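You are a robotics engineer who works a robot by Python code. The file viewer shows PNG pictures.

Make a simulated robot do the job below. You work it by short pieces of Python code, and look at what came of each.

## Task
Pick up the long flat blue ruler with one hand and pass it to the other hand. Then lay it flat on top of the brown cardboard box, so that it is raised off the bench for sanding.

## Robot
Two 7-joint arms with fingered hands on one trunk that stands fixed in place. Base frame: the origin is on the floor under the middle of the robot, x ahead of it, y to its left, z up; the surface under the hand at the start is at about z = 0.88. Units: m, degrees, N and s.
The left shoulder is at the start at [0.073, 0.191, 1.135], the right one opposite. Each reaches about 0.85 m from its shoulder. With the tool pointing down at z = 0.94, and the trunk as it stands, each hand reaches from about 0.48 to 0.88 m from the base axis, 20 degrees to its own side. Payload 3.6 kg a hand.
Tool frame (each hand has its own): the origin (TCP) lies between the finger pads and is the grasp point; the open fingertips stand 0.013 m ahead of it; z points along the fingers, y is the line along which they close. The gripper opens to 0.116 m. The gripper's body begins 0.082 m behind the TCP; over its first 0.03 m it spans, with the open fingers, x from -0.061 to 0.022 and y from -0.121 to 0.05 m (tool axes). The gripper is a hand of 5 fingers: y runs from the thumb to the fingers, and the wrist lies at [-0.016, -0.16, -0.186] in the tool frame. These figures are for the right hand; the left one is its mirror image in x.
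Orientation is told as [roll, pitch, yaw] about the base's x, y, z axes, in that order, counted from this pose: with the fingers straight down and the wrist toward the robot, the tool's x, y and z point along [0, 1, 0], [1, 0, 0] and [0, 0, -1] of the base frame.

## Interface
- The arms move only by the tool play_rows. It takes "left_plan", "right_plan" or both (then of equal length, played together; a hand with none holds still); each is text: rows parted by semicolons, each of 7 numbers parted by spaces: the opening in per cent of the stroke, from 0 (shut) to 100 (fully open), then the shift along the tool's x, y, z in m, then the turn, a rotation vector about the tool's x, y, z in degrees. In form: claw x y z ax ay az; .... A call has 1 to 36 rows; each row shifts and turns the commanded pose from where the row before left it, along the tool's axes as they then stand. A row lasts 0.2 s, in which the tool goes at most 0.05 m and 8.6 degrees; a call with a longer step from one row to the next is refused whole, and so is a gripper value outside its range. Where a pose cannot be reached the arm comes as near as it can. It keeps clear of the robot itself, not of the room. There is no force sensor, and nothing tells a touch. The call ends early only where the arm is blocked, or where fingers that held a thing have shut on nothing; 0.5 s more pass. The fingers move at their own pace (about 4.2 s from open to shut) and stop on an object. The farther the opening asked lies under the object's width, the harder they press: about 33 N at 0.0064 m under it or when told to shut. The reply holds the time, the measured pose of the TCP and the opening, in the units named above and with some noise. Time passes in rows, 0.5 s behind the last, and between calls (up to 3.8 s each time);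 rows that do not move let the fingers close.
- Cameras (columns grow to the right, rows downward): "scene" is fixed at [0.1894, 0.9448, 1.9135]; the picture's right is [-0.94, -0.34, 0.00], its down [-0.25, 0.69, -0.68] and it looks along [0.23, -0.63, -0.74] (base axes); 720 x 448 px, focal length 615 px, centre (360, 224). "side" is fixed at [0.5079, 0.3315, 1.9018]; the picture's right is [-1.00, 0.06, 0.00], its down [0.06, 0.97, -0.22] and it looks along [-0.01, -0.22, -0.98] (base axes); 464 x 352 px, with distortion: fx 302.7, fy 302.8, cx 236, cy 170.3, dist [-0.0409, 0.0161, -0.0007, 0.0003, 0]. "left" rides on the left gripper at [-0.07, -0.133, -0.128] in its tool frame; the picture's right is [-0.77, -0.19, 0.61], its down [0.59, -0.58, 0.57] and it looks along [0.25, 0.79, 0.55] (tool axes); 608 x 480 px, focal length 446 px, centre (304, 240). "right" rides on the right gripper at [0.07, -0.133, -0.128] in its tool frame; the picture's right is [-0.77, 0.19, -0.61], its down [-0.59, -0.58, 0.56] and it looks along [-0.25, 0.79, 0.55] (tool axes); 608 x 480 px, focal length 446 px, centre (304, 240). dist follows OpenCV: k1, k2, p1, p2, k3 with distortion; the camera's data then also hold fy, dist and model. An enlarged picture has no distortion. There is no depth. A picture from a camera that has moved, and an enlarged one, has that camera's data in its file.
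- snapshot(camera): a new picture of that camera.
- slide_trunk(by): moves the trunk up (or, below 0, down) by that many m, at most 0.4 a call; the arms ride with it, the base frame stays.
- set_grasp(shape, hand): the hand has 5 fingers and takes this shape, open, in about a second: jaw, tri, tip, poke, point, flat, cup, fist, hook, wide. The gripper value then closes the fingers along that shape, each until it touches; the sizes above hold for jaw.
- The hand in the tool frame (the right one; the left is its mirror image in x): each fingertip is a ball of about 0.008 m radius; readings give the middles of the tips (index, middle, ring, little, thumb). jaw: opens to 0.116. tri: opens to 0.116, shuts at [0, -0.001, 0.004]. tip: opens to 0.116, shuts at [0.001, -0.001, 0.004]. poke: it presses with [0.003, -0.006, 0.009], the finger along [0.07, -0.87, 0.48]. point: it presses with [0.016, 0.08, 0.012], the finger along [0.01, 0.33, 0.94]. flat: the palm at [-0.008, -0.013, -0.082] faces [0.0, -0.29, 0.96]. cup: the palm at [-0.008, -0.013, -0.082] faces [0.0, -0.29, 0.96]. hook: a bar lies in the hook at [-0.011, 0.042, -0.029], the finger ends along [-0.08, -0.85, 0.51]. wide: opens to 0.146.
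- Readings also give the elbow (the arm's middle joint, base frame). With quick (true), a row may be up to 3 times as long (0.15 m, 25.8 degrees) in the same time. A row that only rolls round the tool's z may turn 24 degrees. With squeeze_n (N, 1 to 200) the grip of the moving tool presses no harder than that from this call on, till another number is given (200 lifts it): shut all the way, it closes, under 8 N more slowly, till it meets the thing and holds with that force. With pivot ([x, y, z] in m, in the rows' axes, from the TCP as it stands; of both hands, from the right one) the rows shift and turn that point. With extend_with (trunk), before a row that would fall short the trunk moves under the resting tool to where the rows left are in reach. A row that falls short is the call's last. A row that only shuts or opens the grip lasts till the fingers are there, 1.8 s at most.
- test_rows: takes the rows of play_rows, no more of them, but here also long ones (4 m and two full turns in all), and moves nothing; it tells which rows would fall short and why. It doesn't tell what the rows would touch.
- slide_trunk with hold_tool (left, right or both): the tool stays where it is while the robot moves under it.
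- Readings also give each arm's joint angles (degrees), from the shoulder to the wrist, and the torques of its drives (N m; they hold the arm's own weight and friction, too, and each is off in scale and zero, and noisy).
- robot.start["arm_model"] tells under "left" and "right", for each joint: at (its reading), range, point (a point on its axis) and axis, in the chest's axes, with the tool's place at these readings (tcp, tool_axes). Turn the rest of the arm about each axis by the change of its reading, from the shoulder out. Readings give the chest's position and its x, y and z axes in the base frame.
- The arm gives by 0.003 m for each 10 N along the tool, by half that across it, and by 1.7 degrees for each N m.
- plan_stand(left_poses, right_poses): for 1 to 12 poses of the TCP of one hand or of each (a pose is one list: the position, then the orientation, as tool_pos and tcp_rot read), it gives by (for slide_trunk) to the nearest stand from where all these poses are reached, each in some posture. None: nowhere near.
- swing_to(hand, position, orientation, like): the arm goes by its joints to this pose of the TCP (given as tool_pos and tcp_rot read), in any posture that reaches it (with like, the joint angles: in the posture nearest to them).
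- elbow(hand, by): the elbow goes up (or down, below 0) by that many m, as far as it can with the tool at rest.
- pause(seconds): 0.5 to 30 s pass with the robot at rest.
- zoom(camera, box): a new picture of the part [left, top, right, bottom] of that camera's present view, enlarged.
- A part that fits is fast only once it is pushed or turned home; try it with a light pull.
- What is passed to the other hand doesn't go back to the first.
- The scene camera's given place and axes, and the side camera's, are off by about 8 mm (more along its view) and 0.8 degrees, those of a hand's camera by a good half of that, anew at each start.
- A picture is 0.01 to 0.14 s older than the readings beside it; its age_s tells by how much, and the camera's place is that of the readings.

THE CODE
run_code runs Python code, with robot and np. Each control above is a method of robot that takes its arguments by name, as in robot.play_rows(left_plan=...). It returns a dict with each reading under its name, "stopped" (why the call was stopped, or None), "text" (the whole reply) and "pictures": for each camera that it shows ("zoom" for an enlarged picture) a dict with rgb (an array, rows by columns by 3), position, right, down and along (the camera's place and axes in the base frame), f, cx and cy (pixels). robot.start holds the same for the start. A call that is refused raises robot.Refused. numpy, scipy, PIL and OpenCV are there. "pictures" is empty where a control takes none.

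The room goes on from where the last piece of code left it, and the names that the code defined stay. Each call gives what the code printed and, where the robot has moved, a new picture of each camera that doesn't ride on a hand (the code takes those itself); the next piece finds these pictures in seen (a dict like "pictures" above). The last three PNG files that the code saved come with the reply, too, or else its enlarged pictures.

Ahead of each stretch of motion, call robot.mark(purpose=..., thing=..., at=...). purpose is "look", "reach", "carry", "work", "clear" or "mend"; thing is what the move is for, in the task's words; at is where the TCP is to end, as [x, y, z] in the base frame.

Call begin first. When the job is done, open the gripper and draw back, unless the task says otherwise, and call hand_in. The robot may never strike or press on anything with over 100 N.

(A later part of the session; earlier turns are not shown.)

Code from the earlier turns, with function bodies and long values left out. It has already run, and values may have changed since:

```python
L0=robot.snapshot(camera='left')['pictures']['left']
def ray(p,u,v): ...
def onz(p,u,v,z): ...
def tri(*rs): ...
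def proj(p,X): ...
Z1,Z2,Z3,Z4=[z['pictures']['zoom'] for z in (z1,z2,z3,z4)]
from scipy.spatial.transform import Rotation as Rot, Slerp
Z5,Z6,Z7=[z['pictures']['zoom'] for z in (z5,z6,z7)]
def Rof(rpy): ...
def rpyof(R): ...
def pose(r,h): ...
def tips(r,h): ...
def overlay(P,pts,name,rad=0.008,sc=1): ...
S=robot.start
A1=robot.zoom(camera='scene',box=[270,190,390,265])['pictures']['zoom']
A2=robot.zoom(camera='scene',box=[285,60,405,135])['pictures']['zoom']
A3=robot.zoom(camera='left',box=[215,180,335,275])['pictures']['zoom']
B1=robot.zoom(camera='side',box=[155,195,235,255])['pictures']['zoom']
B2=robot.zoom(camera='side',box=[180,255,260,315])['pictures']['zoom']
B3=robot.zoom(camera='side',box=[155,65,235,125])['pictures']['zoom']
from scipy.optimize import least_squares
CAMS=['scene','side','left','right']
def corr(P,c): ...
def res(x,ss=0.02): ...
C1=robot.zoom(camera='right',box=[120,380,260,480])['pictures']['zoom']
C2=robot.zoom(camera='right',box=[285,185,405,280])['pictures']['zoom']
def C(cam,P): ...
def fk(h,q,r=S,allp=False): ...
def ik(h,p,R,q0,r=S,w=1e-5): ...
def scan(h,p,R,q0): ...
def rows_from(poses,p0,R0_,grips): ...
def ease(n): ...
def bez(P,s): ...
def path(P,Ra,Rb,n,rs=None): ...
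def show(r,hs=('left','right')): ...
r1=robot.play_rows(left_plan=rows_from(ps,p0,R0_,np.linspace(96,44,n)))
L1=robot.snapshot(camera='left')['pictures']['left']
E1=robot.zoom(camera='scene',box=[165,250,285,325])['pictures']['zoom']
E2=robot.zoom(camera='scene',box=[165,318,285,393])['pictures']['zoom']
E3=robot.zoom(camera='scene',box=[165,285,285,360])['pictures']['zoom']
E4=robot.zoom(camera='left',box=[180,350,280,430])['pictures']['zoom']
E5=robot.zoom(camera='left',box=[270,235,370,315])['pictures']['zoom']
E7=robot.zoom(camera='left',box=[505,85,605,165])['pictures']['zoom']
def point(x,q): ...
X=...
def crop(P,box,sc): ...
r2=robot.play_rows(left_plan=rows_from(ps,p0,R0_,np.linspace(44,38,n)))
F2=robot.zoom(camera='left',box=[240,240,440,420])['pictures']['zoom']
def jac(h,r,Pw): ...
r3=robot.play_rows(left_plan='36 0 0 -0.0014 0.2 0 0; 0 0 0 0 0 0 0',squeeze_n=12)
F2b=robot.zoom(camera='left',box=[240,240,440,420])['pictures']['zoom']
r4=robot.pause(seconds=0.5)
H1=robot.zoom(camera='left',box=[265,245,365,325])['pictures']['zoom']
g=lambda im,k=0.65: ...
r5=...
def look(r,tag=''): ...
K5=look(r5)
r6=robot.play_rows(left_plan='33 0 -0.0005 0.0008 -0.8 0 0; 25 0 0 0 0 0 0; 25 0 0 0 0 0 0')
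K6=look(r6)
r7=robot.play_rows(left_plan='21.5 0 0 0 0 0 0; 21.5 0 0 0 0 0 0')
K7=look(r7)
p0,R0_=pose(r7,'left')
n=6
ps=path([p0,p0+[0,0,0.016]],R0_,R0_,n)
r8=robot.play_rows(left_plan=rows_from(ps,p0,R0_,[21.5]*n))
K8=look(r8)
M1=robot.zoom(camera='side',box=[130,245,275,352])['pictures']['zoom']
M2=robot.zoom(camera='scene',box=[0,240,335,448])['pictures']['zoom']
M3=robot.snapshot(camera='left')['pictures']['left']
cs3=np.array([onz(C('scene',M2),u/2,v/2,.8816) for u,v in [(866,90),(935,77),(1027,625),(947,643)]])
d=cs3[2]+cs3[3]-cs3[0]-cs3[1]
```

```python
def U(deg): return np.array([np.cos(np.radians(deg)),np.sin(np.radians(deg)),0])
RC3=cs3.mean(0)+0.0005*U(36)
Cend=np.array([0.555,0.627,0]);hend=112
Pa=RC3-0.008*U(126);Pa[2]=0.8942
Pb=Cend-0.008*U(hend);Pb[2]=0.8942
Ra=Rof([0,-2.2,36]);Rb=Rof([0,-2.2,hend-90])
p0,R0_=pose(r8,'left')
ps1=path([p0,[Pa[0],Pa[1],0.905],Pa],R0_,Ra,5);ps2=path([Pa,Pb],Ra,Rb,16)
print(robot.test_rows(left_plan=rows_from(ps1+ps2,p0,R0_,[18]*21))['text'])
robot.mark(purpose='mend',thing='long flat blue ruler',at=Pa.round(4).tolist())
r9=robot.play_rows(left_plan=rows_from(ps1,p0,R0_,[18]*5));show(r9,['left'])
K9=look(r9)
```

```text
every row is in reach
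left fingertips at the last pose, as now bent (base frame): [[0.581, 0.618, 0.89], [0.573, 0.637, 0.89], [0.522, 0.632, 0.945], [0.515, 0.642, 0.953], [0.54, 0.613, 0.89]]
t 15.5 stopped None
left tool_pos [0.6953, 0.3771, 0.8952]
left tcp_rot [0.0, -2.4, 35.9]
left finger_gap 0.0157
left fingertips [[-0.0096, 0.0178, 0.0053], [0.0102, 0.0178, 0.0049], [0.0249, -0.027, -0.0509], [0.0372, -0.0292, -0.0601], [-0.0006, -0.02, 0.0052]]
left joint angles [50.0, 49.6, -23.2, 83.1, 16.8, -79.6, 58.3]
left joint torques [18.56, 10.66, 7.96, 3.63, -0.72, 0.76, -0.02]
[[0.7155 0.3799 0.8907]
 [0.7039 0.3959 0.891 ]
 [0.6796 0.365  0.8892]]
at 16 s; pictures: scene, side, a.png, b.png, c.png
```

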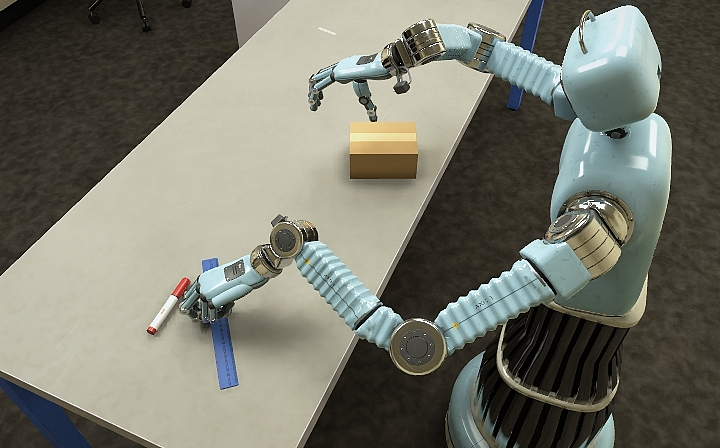

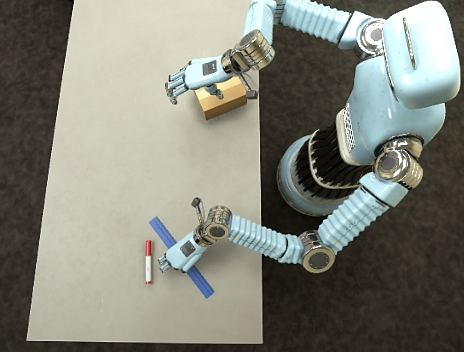

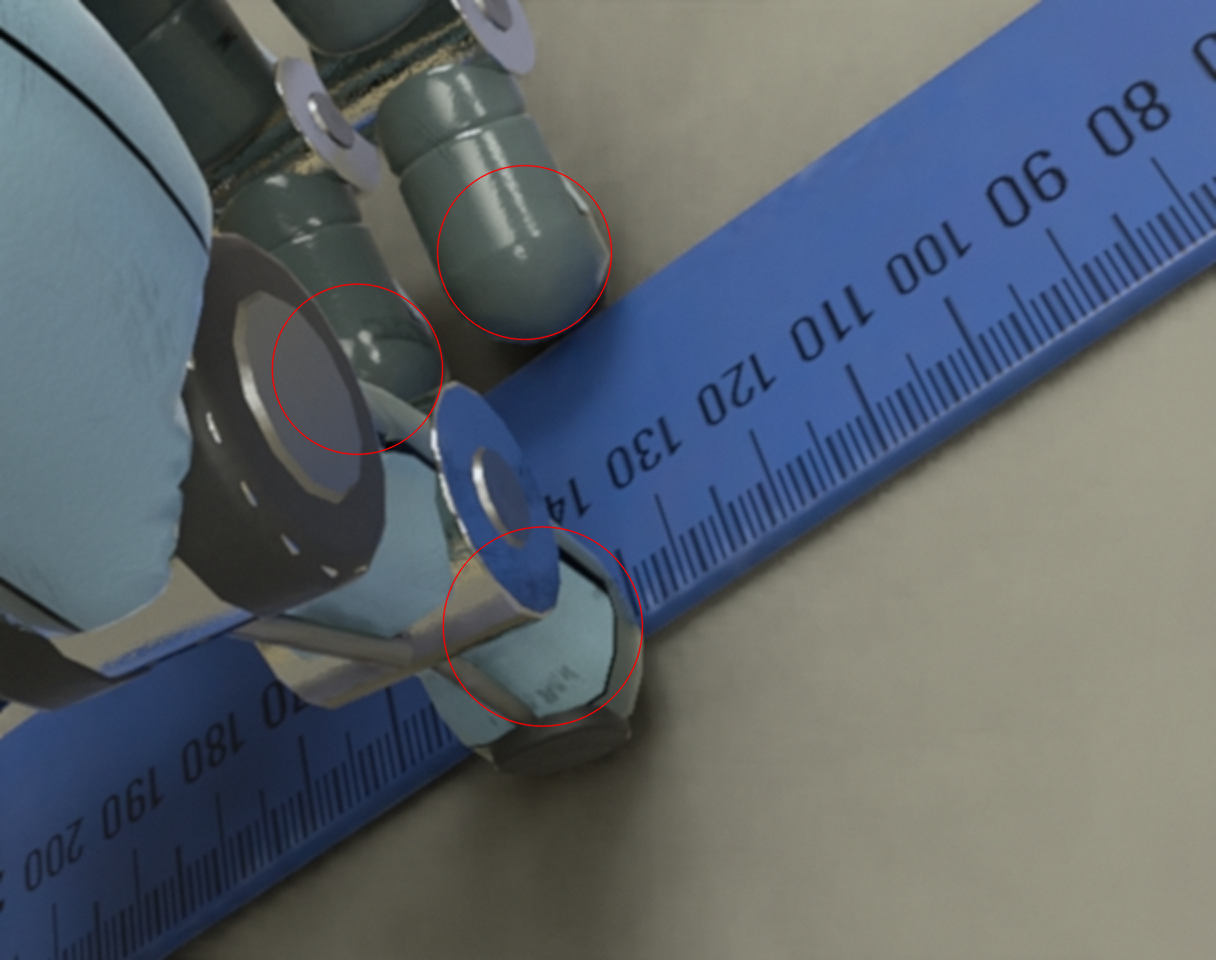

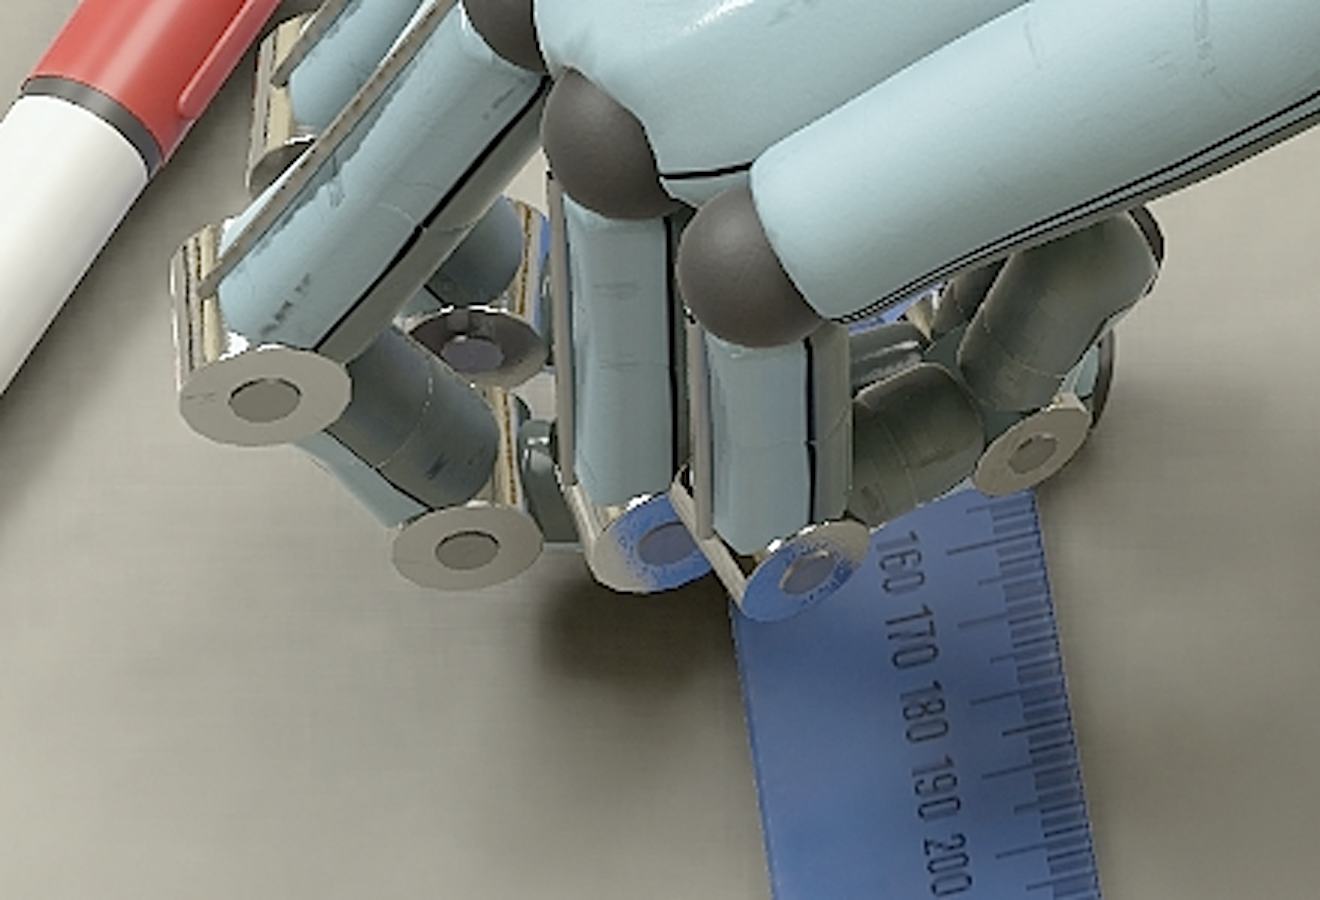

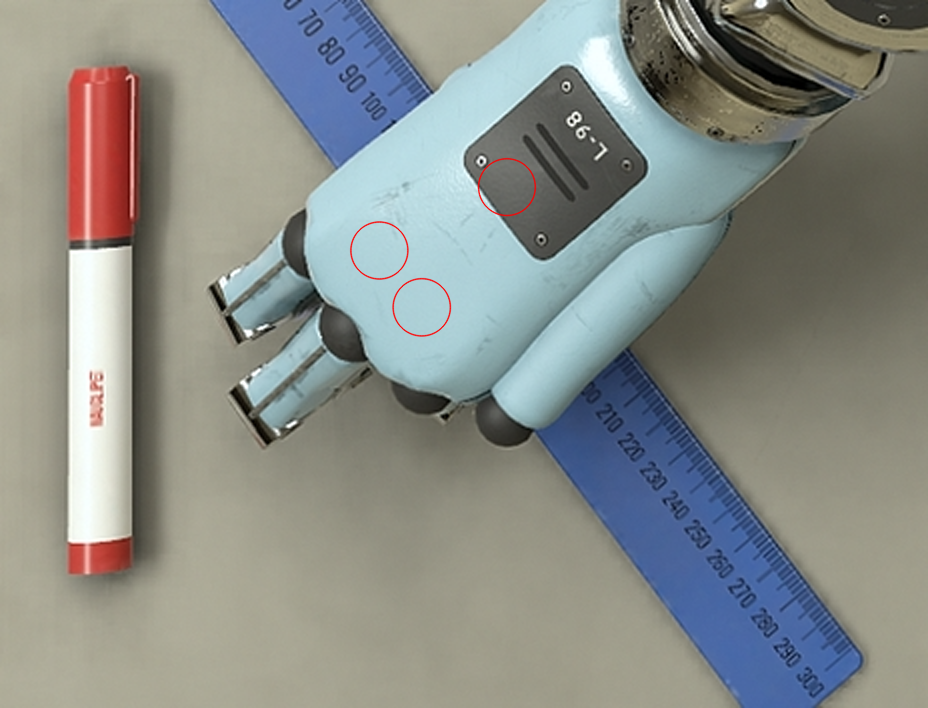

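```python
Pa2=Pa-0.003*U(36);Pa2[2]=0.8945
Ra2=Rof([0,-4.5,36]);Rb=Rof([0,-4.5,hend-90]);Pb[2]=0.8945
Pm=Pa2+0.45*(Pb-Pa2);Rm=Rof([0,-4.5,36+0.45*(hend-126)])
up=np.array([0,0,1.])
ps1=[(Pa+0.0025*up,Rof([0,-3.2,36])),(Pa2+0.003*up,Ra2),(Pa2+0.001*up,Ra2),(Pa2,Ra2)]
ps2=path([Pa2,Pm],Ra2,Rm,9)
robot.mark(purpose='mend',thing='long flat blue ruler',at=Pb.round(4).tolist())
r10=robot.play_rows(left_plan=rows_from(ps1+ps2,Pa,Ra,[18]+[11]*12));show(r10,['left']);print(Pm)
def look2(r):
    P=robot.zoom(camera='left',box=[240,240,440,420])['pictures']['zoom']
    W=robot.zoom(camera='side',box=[130,235,285,352])['pictures']['zoom']
    T=tips(r,'left')[[0,1,4]]
    overlay(C('left',P),T,'a.png',sc=2);overlay(C('side',W),T,'c.png',sc=2)
    print(T);return P,W
K10=look2(r10)
```

```text
t 18.4 stopped None
left tool_pos [0.6312, 0.4845, 0.8944]
left tcp_rot [-0.1, -4.6, 29.6]
left finger_gap 0.0124
left fingertips [[-0.0103, 0.0142, 0.003], [0.0102, 0.0147, 0.0052], [0.0253, -0.0265, -0.0508], [0.0372, -0.0292, -0.0601], [0.0006, -0.0159, 0.0038]]
left joint angles [30.6, 65.8, -12.1, 91.0, 30.0, -63.8, 50.4]
left joint torques [15.31, 16.36, 10.53, 2.91, -0.84, 0.95, -0.07]
[0.6317 0.4849 0.8945]
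[[0.6488 0.4826 0.8926]
 [0.6393 0.5008 0.8904]
 [0.6174 0.4773 0.8893]]
at 18 s; pictures: scene, side, a.png, c.png
```

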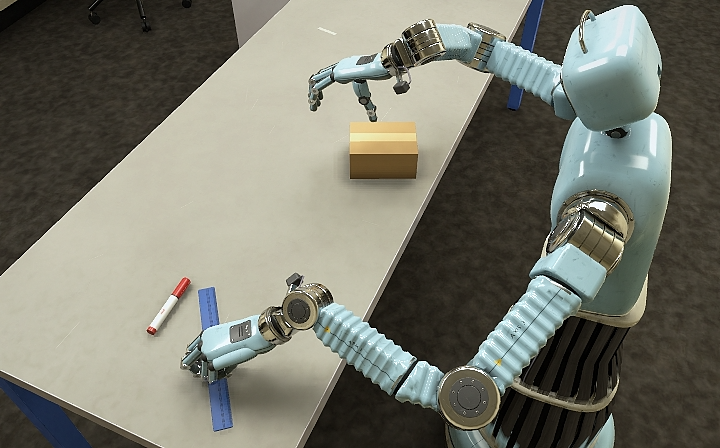

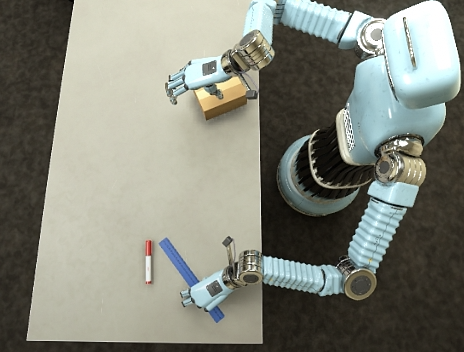

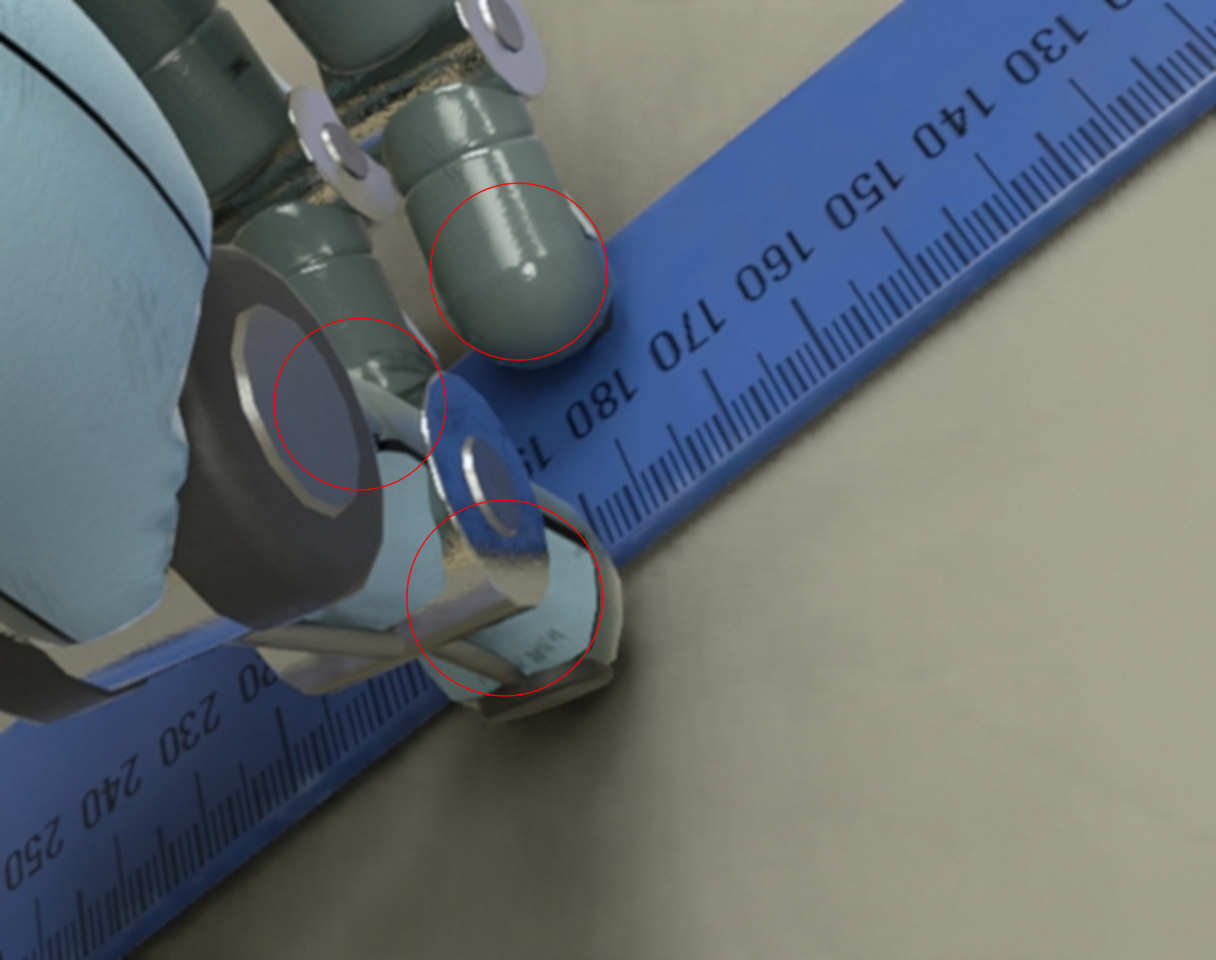

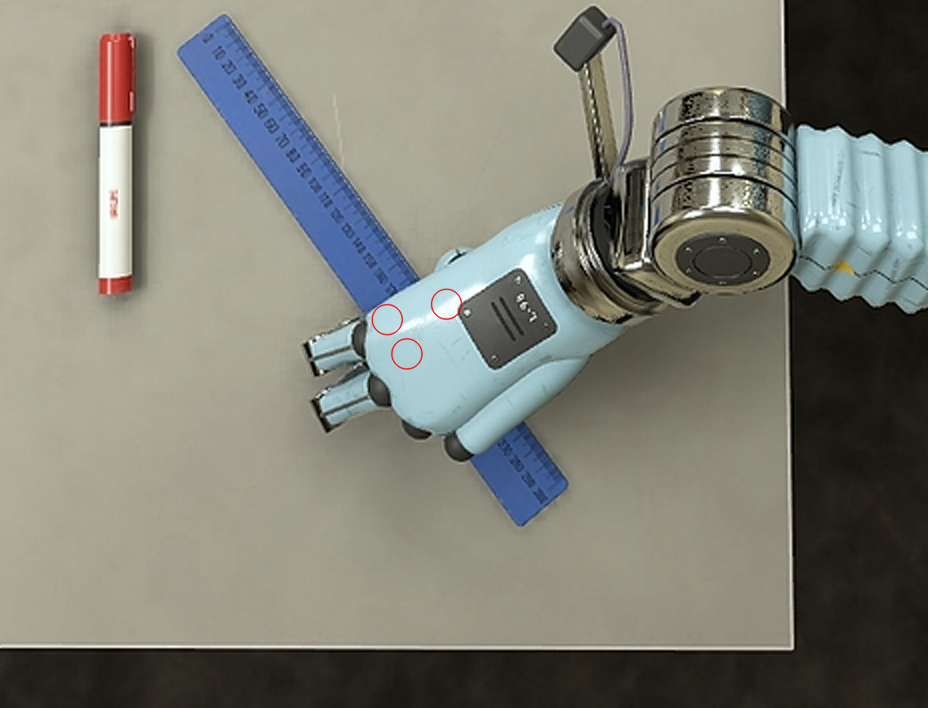

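```python
def rulerpose(cam,P,uv,z=.882,sc=2):
    c=np.array([onz(C(cam,P),u/sc,v/sc,z) for u,v in uv]);d=c[2]+c[3]-c[0]-c[1]
    return c.mean(0),np.degrees(np.arctan2(d[1],d[0])),np.linalg.norm(d)/2
c,h_,l=rulerpose('side',K10[1],[(176,51),(225,12),(569,486),(520,528)]);print(c,h_,l)
s=(Pm-c)@U(h_);print(s,(Pm-c)@U(h_-90))
Pc=c+s*U(h_);Pc[2]=0.8912;Rc=Rof([0,-2.5,h_-90])
edge=lambda x:0.660-0.0655*(x-0.445)
hend=116
Pe=np.array([0.548,edge(0.548)-0.016,0.8912]);Re=Rof([0,-2.5,hend-90])
ps1=[(Pc+0.004*up,Rc),(Pc+0.0015*up,Rc),(Pc,Rc)]
ps2=path([Pc,Pe],Rc,Re,13)
robot.mark(purpose='mend',thing='long flat blue ruler',at=Pe.round(4).tolist())
r11=robot.play_rows(left_plan=rows_from(ps1+ps2,Pm,Rm,[11]*16));show(r11,['left']);print(Pe)
K11=look2(r11)
M4=robot.snapshot(camera='left')['pictures']['left'];overlay(M4,[],'b.png',sc=2)
```

```text
[0.6596 0.4548 0.882 ] 124.85607065290831 0.3114902181136581
0.040603900485442 -0.005697522459095915
t 22.1 stopped None
left tool_pos [0.5506, 0.639, 0.8948]
left tcp_rot [-0.1, -3.0, 26.4]
left finger_gap 0.0172
left fingertips [[-0.0087, 0.0147, 0.0051], [0.0097, 0.015, 0.0053], [0.0253, -0.0265, -0.0508], [0.0372, -0.0292, -0.0601], [0.0, -0.0153, 0.004]]
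left joint angles [11.0, 79.3, 0.8, 76.2, 60.4, -42.4, 23.9]
left joint torques [7.68, 18.75, 7.33, 0.6, -0.46, 0.06, -0.11]
[0.548  0.6373 0.8912]
[[0.5679 0.6378 0.8905]
 [0.56   0.6545 0.8903]
 [0.5371 0.6323 0.89  ]]
at 22 s; pictures: scene, side, a.png, c.png, b.png
```

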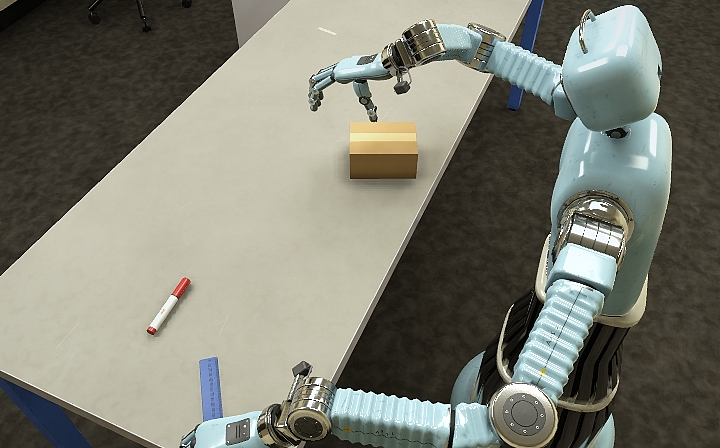

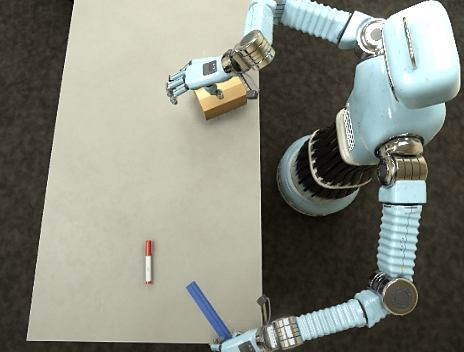

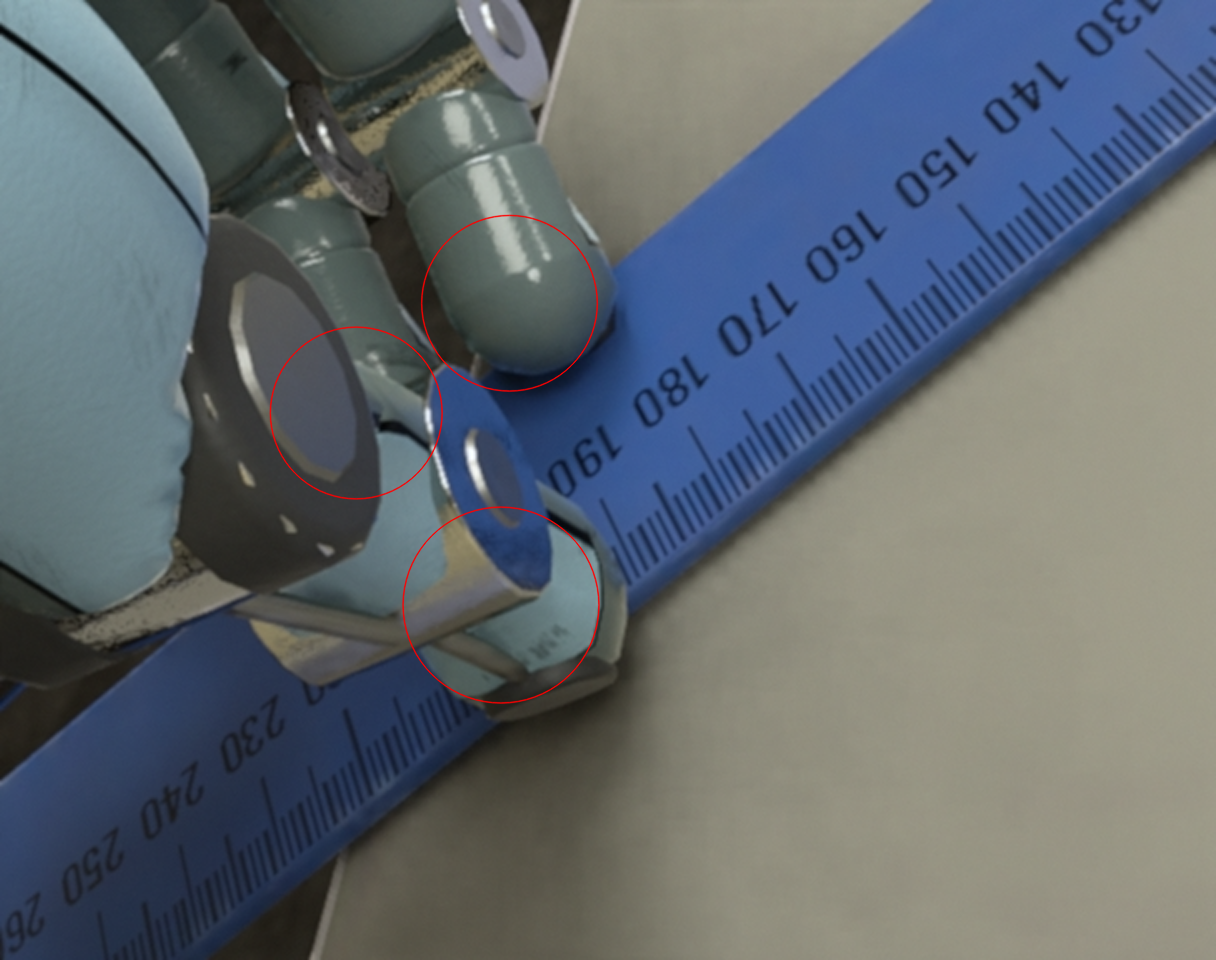

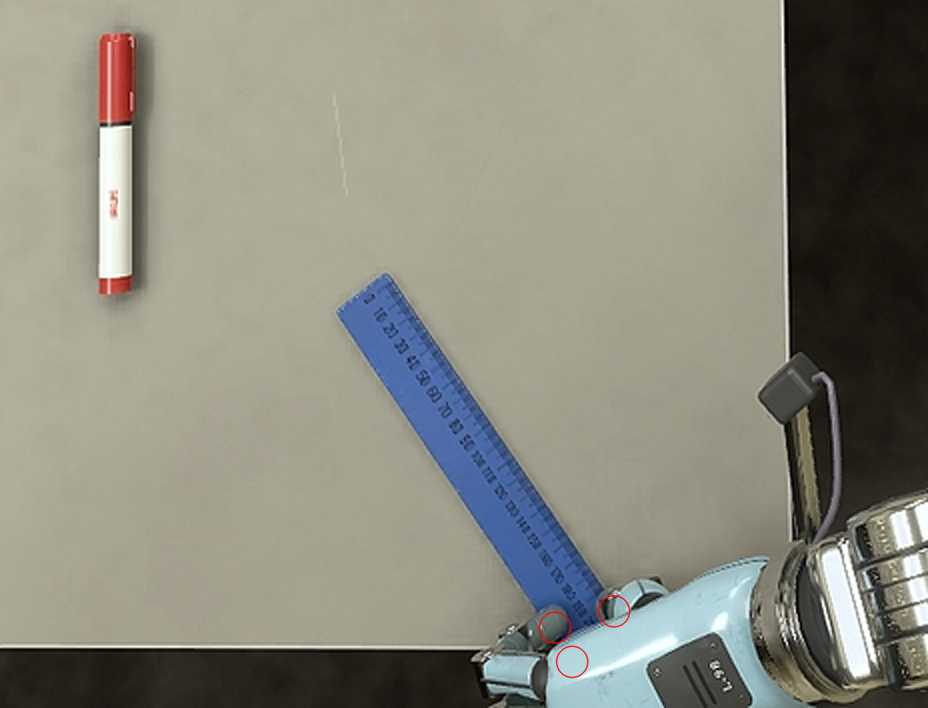

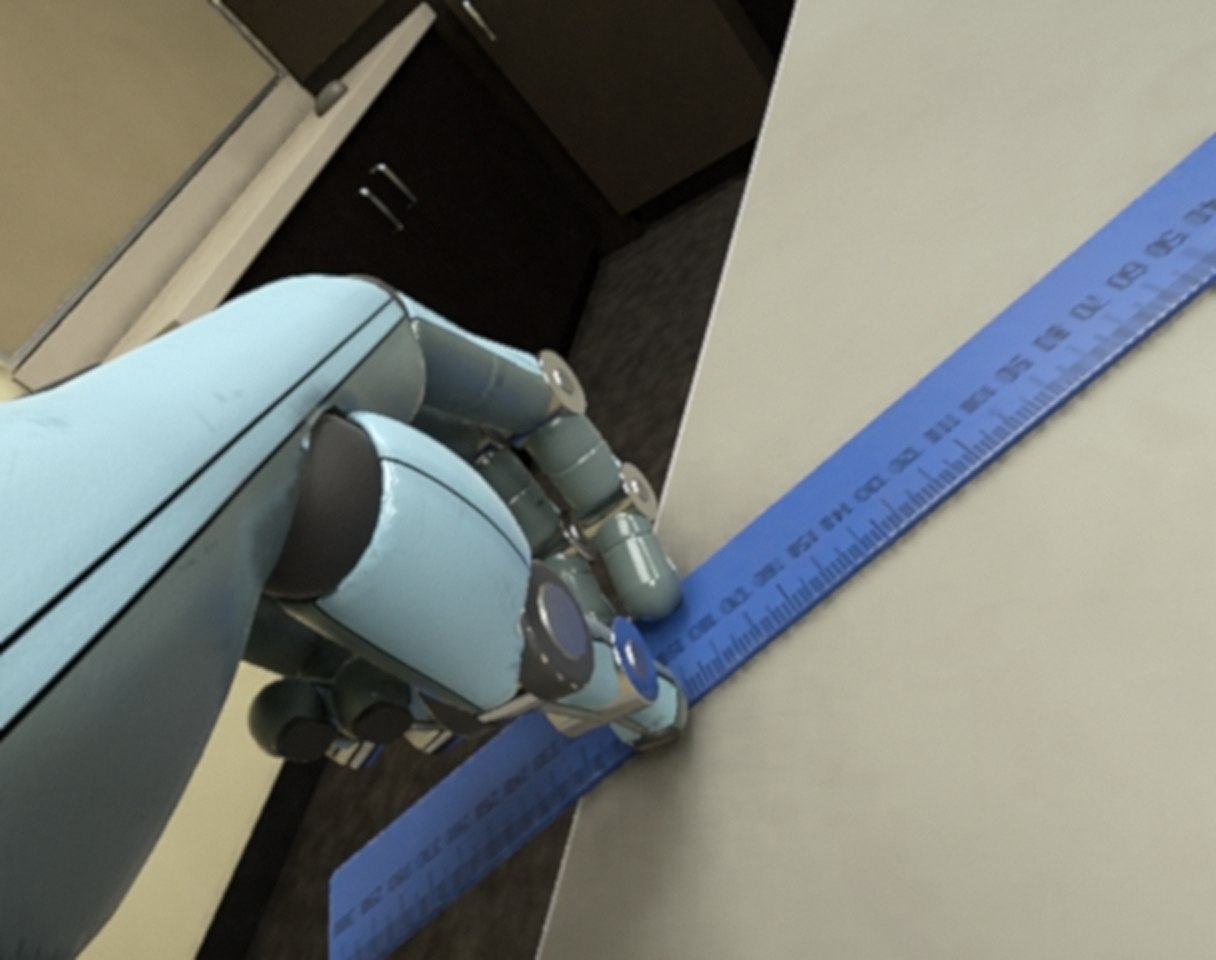

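```python
N1=robot.zoom(camera='side',box=[172,275,268,352])['pictures']['zoom']
N2=robot.zoom(camera='scene',box=[160,350,290,431])['pictures']['zoom']
N3=robot.zoom(camera='left',box=[235,350,335,430])['pictures']['zoom']
overlay(C('side',N1),tips(r11,'left')[[0,1,4]],'a.png',sc=3);overlay(N2,[],'b.png',sc=2);overlay(N3,[],'c.png',sc=2)
print([3*proj(C('side',N1),t) for t in tips(r11,'left')[[0,1,4]]])
```

```text
[array([730.2922, 884.7642]), array([769.3104, 962.8497]), array([864.5521, 847.7626])]
at 22 s; pictures: a.png, b.png, c.png
```

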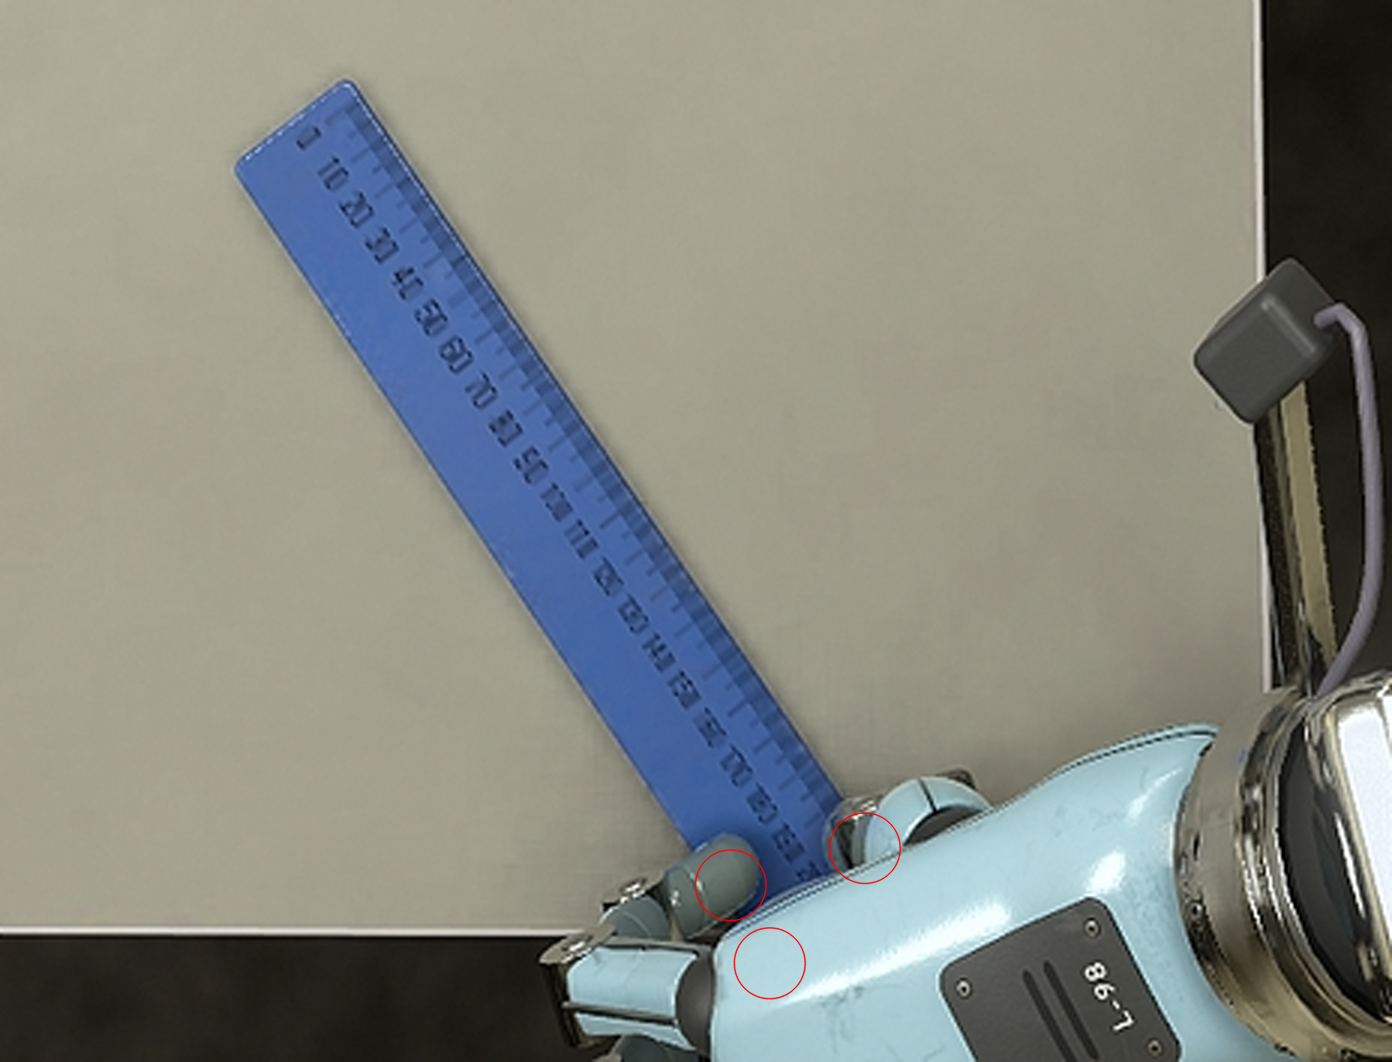

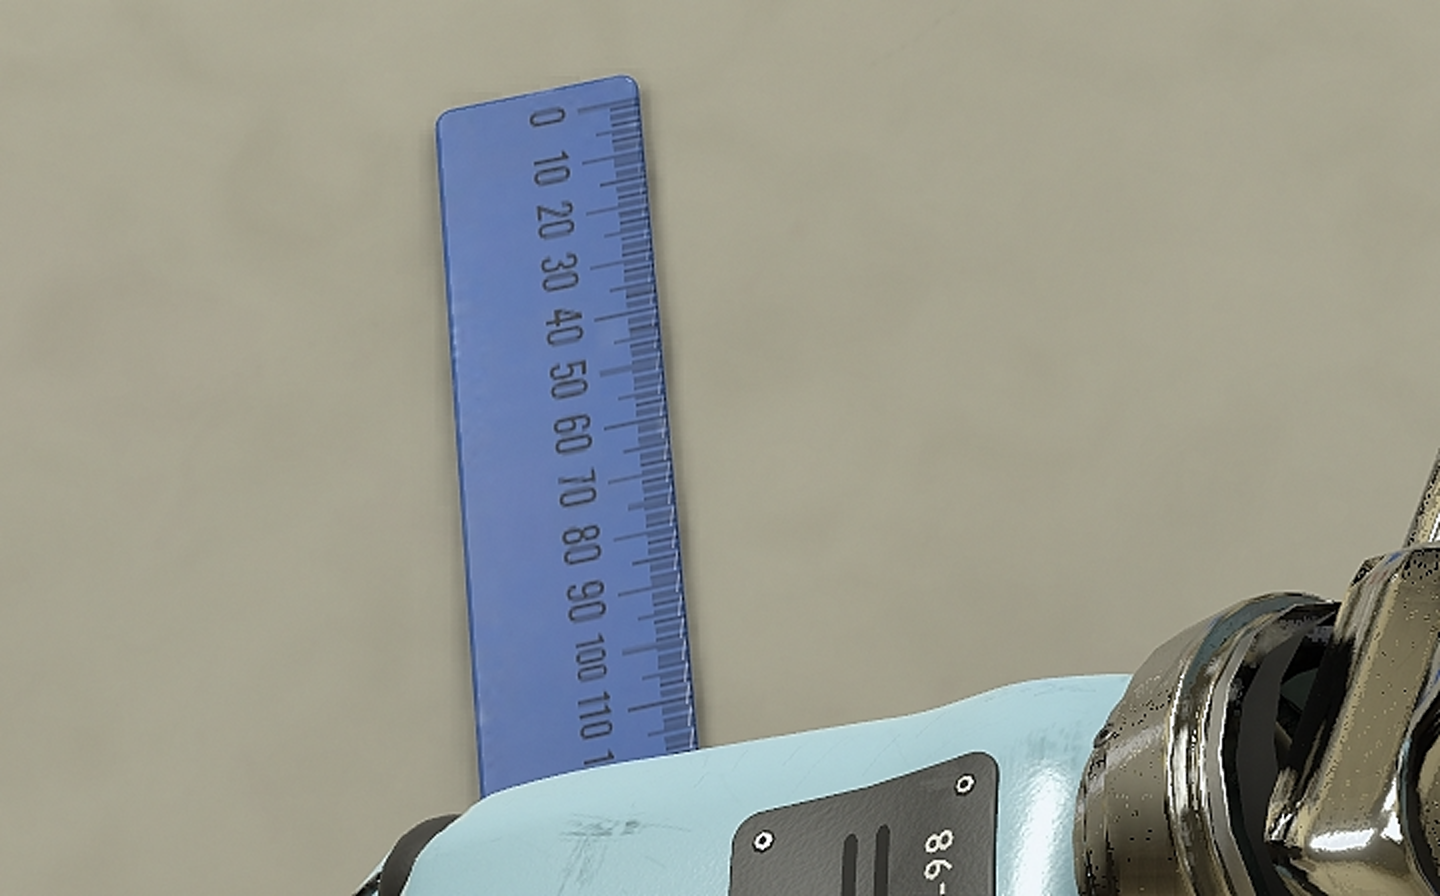

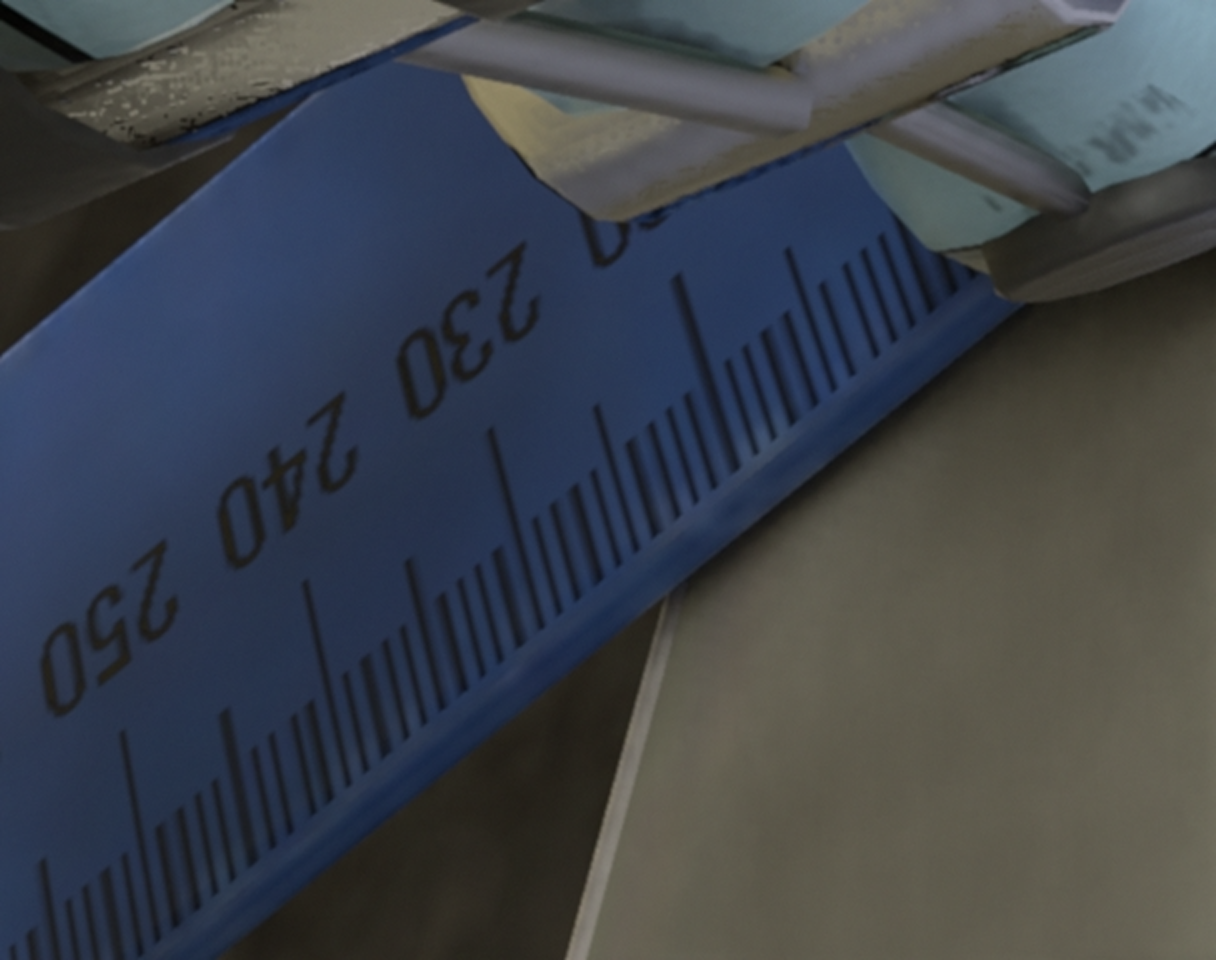

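```python
def camtool(h,lst):
    ps=[];Ms=[]
    for r,P in lst:
        p,R=pose(r,h);ps.append(R.T@(P['position']-p));Ms.append(R.T@np.array([P['right'],P['down'],P['along']]).T)
    return np.mean(ps,0),Rot.from_matrix(Ms).mean().as_matrix(),np.std(ps,0)
ctL=camtool('left',[(S,L0),(r1,L1),(r2,F2),(r3,F2b),(r4,H1),(r5,K5[0]),(r6,K6[0]),(r7,K7[0]),(r8,K8[0]),(r9,K9[0]),(r10,K10[0]),(r11,K11[0])]);print(ctL)
ctR=(ctL[0]*[-1,1,1],np.diag([-1,1,1])@ctL[1]@np.diag([-1,1,1]))
states={'S':(S,'left'),'SR':(S,'right'),'1':(r1,'left'),'2':(r2,'left'),'8':(r8,'left'),'9':(r9,'left'),'11':(r11,'left')}
O2=[]
def add(cam,st,P,sc,items,sg):
    for q,u,v in items: O2.append((cam,st,P,q,u/sc,v/sc,sg))
add('scene',None,A1,1,[(('tip','S',4),594,359),(('tip','S',3),112,291),(('tip','S',2),138,295)],4)
add('scene',None,A2,1,[(('tip','SR',0),175,288),(('tip','SR',1),196,258),(('tip','SR',2),210,220),(('tip','SR',4),523,351)],3)
add('left','S',A3,1,[(('tip','S',0),441,266),(('tip','S',1),320,360),(('tip','S',2),176,415)],9)
add('right','SR',C2,1,[(('tip','SR',0),158,212),(('tip','SR',1),283,314),(('tip','SR',2),435,378)],9)
add('right','SR',C1,1,[(('b',1,1,1),296,320),(('b',1,1,0),60,473)],2.5)
add('side',None,B3,2,[(('tip','SR',0),231,440),(('tip','SR',4),760,377),(('b',1,1,1),570,547),(('b',1,1,0),597,650)],2)
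add('side',None,B1,2,[(('tip','S',3),758,451)],3)
add('side',None,B1,2,[(('r',0),190,303)],1.2);add('side',None,B2,2,[(('r',300),541,479)],1.2)
add('scene',None,Z6,1,[(('r',0),342.5,171),(('r',50),370,362)],2);add('scene',None,Z5,1,[(('r',300),389,252)],2)
add('left','S',Z7,1,[(('r',0),331,163.5),(('r',50),202,384)],1.5)
add('scene',None,Z3,1,[(('b',1,1,1),201.5,241.5),(('b',1,1,0),203.5,353),(('b',1,-1,1),203,98.5),(('b',-1,-1,1),495,98.5),(('b',-1,1,1),508.5,241)],1.5)
add('side',None,Z4,1,[(('b',-1,1,0),342,198)],2)
add('scene',None,E1,1,[(('s',0),274,63)],1);add('scene',None,E2,1,[(('s',300),376,400)],1);add('scene',None,E3,2,[(('s',200),681,641),(('s',230),702,798)],1)
add('scene',None,E3,2,[(('tip','1',4),1072,418)],3)
add('left','1',E4,1,[(('s',300),124,304),(('s',250),486,51)],1.5);add('left','1',E5,1,[(('s',180),509,343),(('s',190),424,404)],1.5);add('left','1',E7,1,[(('s',40),493,261),(('s',60),268,420)],1.5)
add('left','1',E5,1,[(('tip','1',0),279,204)],10)
add('left','2',F2,2,[(('s',90),1128,123),(('s',140),638,462),(('s',210),42,872)],1);add('left','2',F2,2,[(('tip','2',0),484,170)],5)
add('left','8',K8[0],2,[(('t',100),1120,294),(('t',140),738,549),(('t',200),226,891)],1);add('left','8',K8[0],2,[(('tip','8',0),514,238)],5)
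add('scene',None,K8[1],3,[(('t',160),948+360,551),(('t',200),995+360,857)],1)
add('left','9',K9[0],2,[(('t',80),1152,158),(('t',130),656,494),(('t',200),52,905)],1);add('left','9',K9[0],2,[(('tip','9',0),524,252)],5)
add('left','11',K11[0],2,[(('v',130),1147,49),(('v',180),689,427),(('v',250),100,912)],1);add('left','11',K11[0],2,[(('tip','11',0),530,287)],8)
add('scene',None,N2,2,[(('v',0),577,111),(('v',110),627,711)],1);add('side',None,N1,3,[(('v',0),326,124)],1);add('side',None,N1,3,[(('tip','11',0),726,869)],2.5)
RN=['r','s','t','v'];SN=list(states)
def unpack(x):
    return dict(cam=x[:24].reshape(4,6),z=x[24],sc=x[25],box=x[26:32],rul=x[32:32+3*len(RN)].reshape(-1,3),st=x[32+3*len(RN):].reshape(-1,6))
def hp(D,st):
    r,h=states[st];p,R=pose(r,h);e=D['st'][SN.index(st)];return p+e[:3],R@Rot.from_rotvec(e[3:]).as_matrix()
def handcam(P,h,p,R,c):
    ct=ctL if h=='left' else ctR
    Q=dict(P);Q['position']=p+R@ct[0];Q['right'],Q['down'],Q['along']=(R@ct[1]).T;return corr(Q,c)
def pt2(D,q):
    if q[0]=='tip':
        p,R=hp(D,q[1]);r,h=states[q[1]];return p+R@np.array(r[h+'_fingertips'][q[2]])
    if q[0]=='b':
        b=D['box'];c,s=np.cos(b[2]),np.sin(b[2])
        return np.array([b[0]+c*q[1]*b[3]/2-s*q[2]*b[4]/2,b[1]+s*q[1]*b[3]/2+c*q[2]*b[4]/2,D['z']-0.004+q[3]*b[5]])
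    r=D['rul'][RN.index(q[0])];s=q[1]/1000*D['sc'];return np.array([r[0]+s*np.cos(r[2]),r[1]+s*np.sin(r[2]),D['z']])
def res2(x):
    D=unpack(x);o=[]
    for cam,st,P,q,u,v,sg in O2:
        c=D['cam'][CAMS.index(cam)]
        Q=corr(P,c) if st is None else handcam(P,cam,*hp(D,st),c)
        o+=list((proj(Q,pt2(D,q))-[u,v])/sg)
    for i in range(4): o+=list(D['cam'][i]/((1 if i<2 else .55)*np.array([.005,.005,.009,.009,.009,.009])))
    o+=list((D['st']/np.array([.0006]*3+[.002]*3)).ravel());o.append((D['sc']-1)/0.003)
    return np.array(o)
y0=np.r_[X[:24],.883,1,X[29:35],X[24],X[25],X[27],X[35:38],.773,.258,np.radians(126),.655,.468,np.radians(123),np.zeros(6*len(SN))]
f2=least_squares(res2,y0,x_scale=0.01);D=unpack(f2.x);sd=unpack(np.sqrt(np.diag(np.linalg.inv(f2.jac.T@f2.jac))))
for k in D: print(k,D[k])
print('sd z',sd['z'],sd['cam'][2],f2.cost,np.degrees(D['rul'][:,2]));print(f2.fun[:2*len(O2)].round(1))
```

```text
(array([-0.0699, -0.1327, -0.1279]), array([[-0.7691,  0.5893,  0.2473],
       [-0.1867, -0.5772,  0.795 ],
       [ 0.6112,  0.5653,  0.5539]]), array([0.001 , 0.0003, 0.0006]))
cam [[ 0.0034 -0.0071  0.0131 -0.0034  0.0008 -0.0004]
 [ 0.0015  0.      0.0007 -0.0028  0.0008  0.0012]
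 [-0.003  -0.0005 -0.0112 -0.004   0.0022  0.0006]
 [-0.0032  0.0027  0.0016 -0.0035 -0.002  -0.0046]]
z 0.8820923359974563
sc 1.0028910019631871
box [ 0.5326 -0.1657  0.3527  0.16    0.1186  0.0805]
rul [[0.7187 0.2666 2.1761]
 [0.7756 0.2609 2.1864]
 [0.7723 0.2579 2.2014]
 [0.6541 0.4719 2.1548]]
st [[ 0.0002  0.0003 -0.0002  0.0008 -0.0001  0.0001]
 [ 0.     -0.0002 -0.0001 -0.0003 -0.0008  0.0008]
 [ 0.0002  0.0005  0.0004 -0.0005 -0.0004 -0.0004]
 [ 0.     -0.0002 -0.0004 -0.     -0.0001  0.    ]
 [-0.0003  0.0002 -0.0004  0.      0.0001  0.0004]
 [ 0.     -0.0001  0.0001  0.     -0.0005 -0.0002]
 [-0.0001 -0.0004  0.0005  0.0002  0.0009  0.0006]]
sd z 0.0006156786604412725 [0.0006 0.0006 0.0007 0.0023 0.0022 0.0017] 28.326680875736105 [124.6829 125.2712 126.1287 123.4584]
[ 0.3 -0.4  0.  -0.2  0.3  0.1 -0.9  0.2 -0.3  0.1  0.4  0.1  1.3 -1.2
  0.3  0.3 -0.2  0.9  1.   1.3 -0.9 -0.8  0.2  0.4 -0.6  0.2  0.1 -0.1
  0.2  0.3  0.1  1.1 -0.3 -0.9  0.2 -0.2  0.1  0.2  0.9 -0.4 -0.2  0.4
 -0.6 -0.5 -0.4 -0.3  0.5 -0.2  0.1  0.6  0.2 -0.3 -0.1  0.5 -0.3  0.
 -0.4  0.7  0.2  0.  -0.3 -0.   0.1  0.3  0.3 -0.3  1.   0.1  1.2 -1.7
 -1.1  0.6 -0.7  1.2 -0.5 -0.8  0.4  0.4 -0.5 -0.3  0.1  0.2 -0.1 -0.5
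  0.1  0.1 -0.2 -0.1  0.5 -0.2 -0.   0.2 -0.  -0.3  0.2  0.1 -0.2 -0.6
 -0.1  0.2 -0.2  0.3  0.3 -0.3 -0.1 -0.8 -0.4  0.5  0.2 -0.7  0.1 -0.5
 -0.4  0.5  0.3 -0.1 -0.5  0.3  0.5  0.1  0.1 -0.3 -0.7  0.  -0.7 -0.3
 -0.3  0.3  0.  -0.2  0.3 -0.1 -0.2  0.9]
at 22 s; pictures: none, as the robot has not moved
```

```python
X[:24]=D['cam'].ravel()
def HC(h,P,r): return handcam(P,h,*pose(r,h),D['cam'][CAMS.index(h)])
hv=np.degrees(D['rul'][3,2]);Ov=np.array([*D['rul'][3,:2],0])
G2=Ov+0.2537*U(hv)+0.0065*U(hv-90)+[0,0.0004,0.8843];RG2=Rof([0,-1.0,hv-90]);print(G2)
Ph=Pe+[0.001,0.001,0.011]
ps1=[(Pe+[0.001,0.001,0.004],Re),(Ph,Re)]
ps2=path([Ph,G2+0.024*up,G2+0.024*up,G2],Re,RG2,11,rs=np.minimum(1,ease(11)*1.6))
robot.mark(purpose='mend',thing='long flat blue ruler',at=G2.round(4).tolist())
r12=robot.play_rows(left_plan=rows_from(ps1+ps2,Pe,Re,[11,11]+[37]*11));show(r12,['left'])
def look3(r):
    P=robot.zoom(camera='left',box=[240,240,440,420])['pictures']['zoom']
    W=robot.zoom(camera='side',box=[172,275,268,352])['pictures']['zoom']
    T=tips(r,'left')[[0,1,4]]
    overlay(HC('left',P,r),T,'a.png',sc=2);overlay(C('side',W),T,'c.png',sc=3)
    print(T);return P,W
K12=look3(r12)
for s in (190,240,290): print(s,2*proj(HC('left',K12[0],r12),pt2(D,('v',s))))
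```

```text
[0.5197 0.6875 0.8843]
t 24.9 stopped None
left tool_pos [0.5197, 0.6894, 0.885]
left tcp_rot [0.4, -1.3, 33.3]
left finger_gap 0.043
left fingertips [[-0.0091, 0.03, 0.0049], [0.0099, 0.029, 0.0055], [0.0253, -0.0265, -0.0508], [0.0372, -0.0292, -0.0601], [-0.0003, -0.0303, 0.0047]]
left joint angles [9.3, 79.8, 2.1, 69.8, 61.1, -42.8, 23.8]
left joint torques [10.16, 22.18, 11.35, 1.96, -0.35, 1.75, 0.03]
[[0.5498 0.6984 0.8807]
 [0.5386 0.7137 0.8802]
 [0.4946 0.6726 0.8796]]
190 [1128.8586   51.9012]
240 [619.8151 408.9892]
290 [171.7233 723.3204]
at 25 s; pictures: scene, side, a.png, c.png
```

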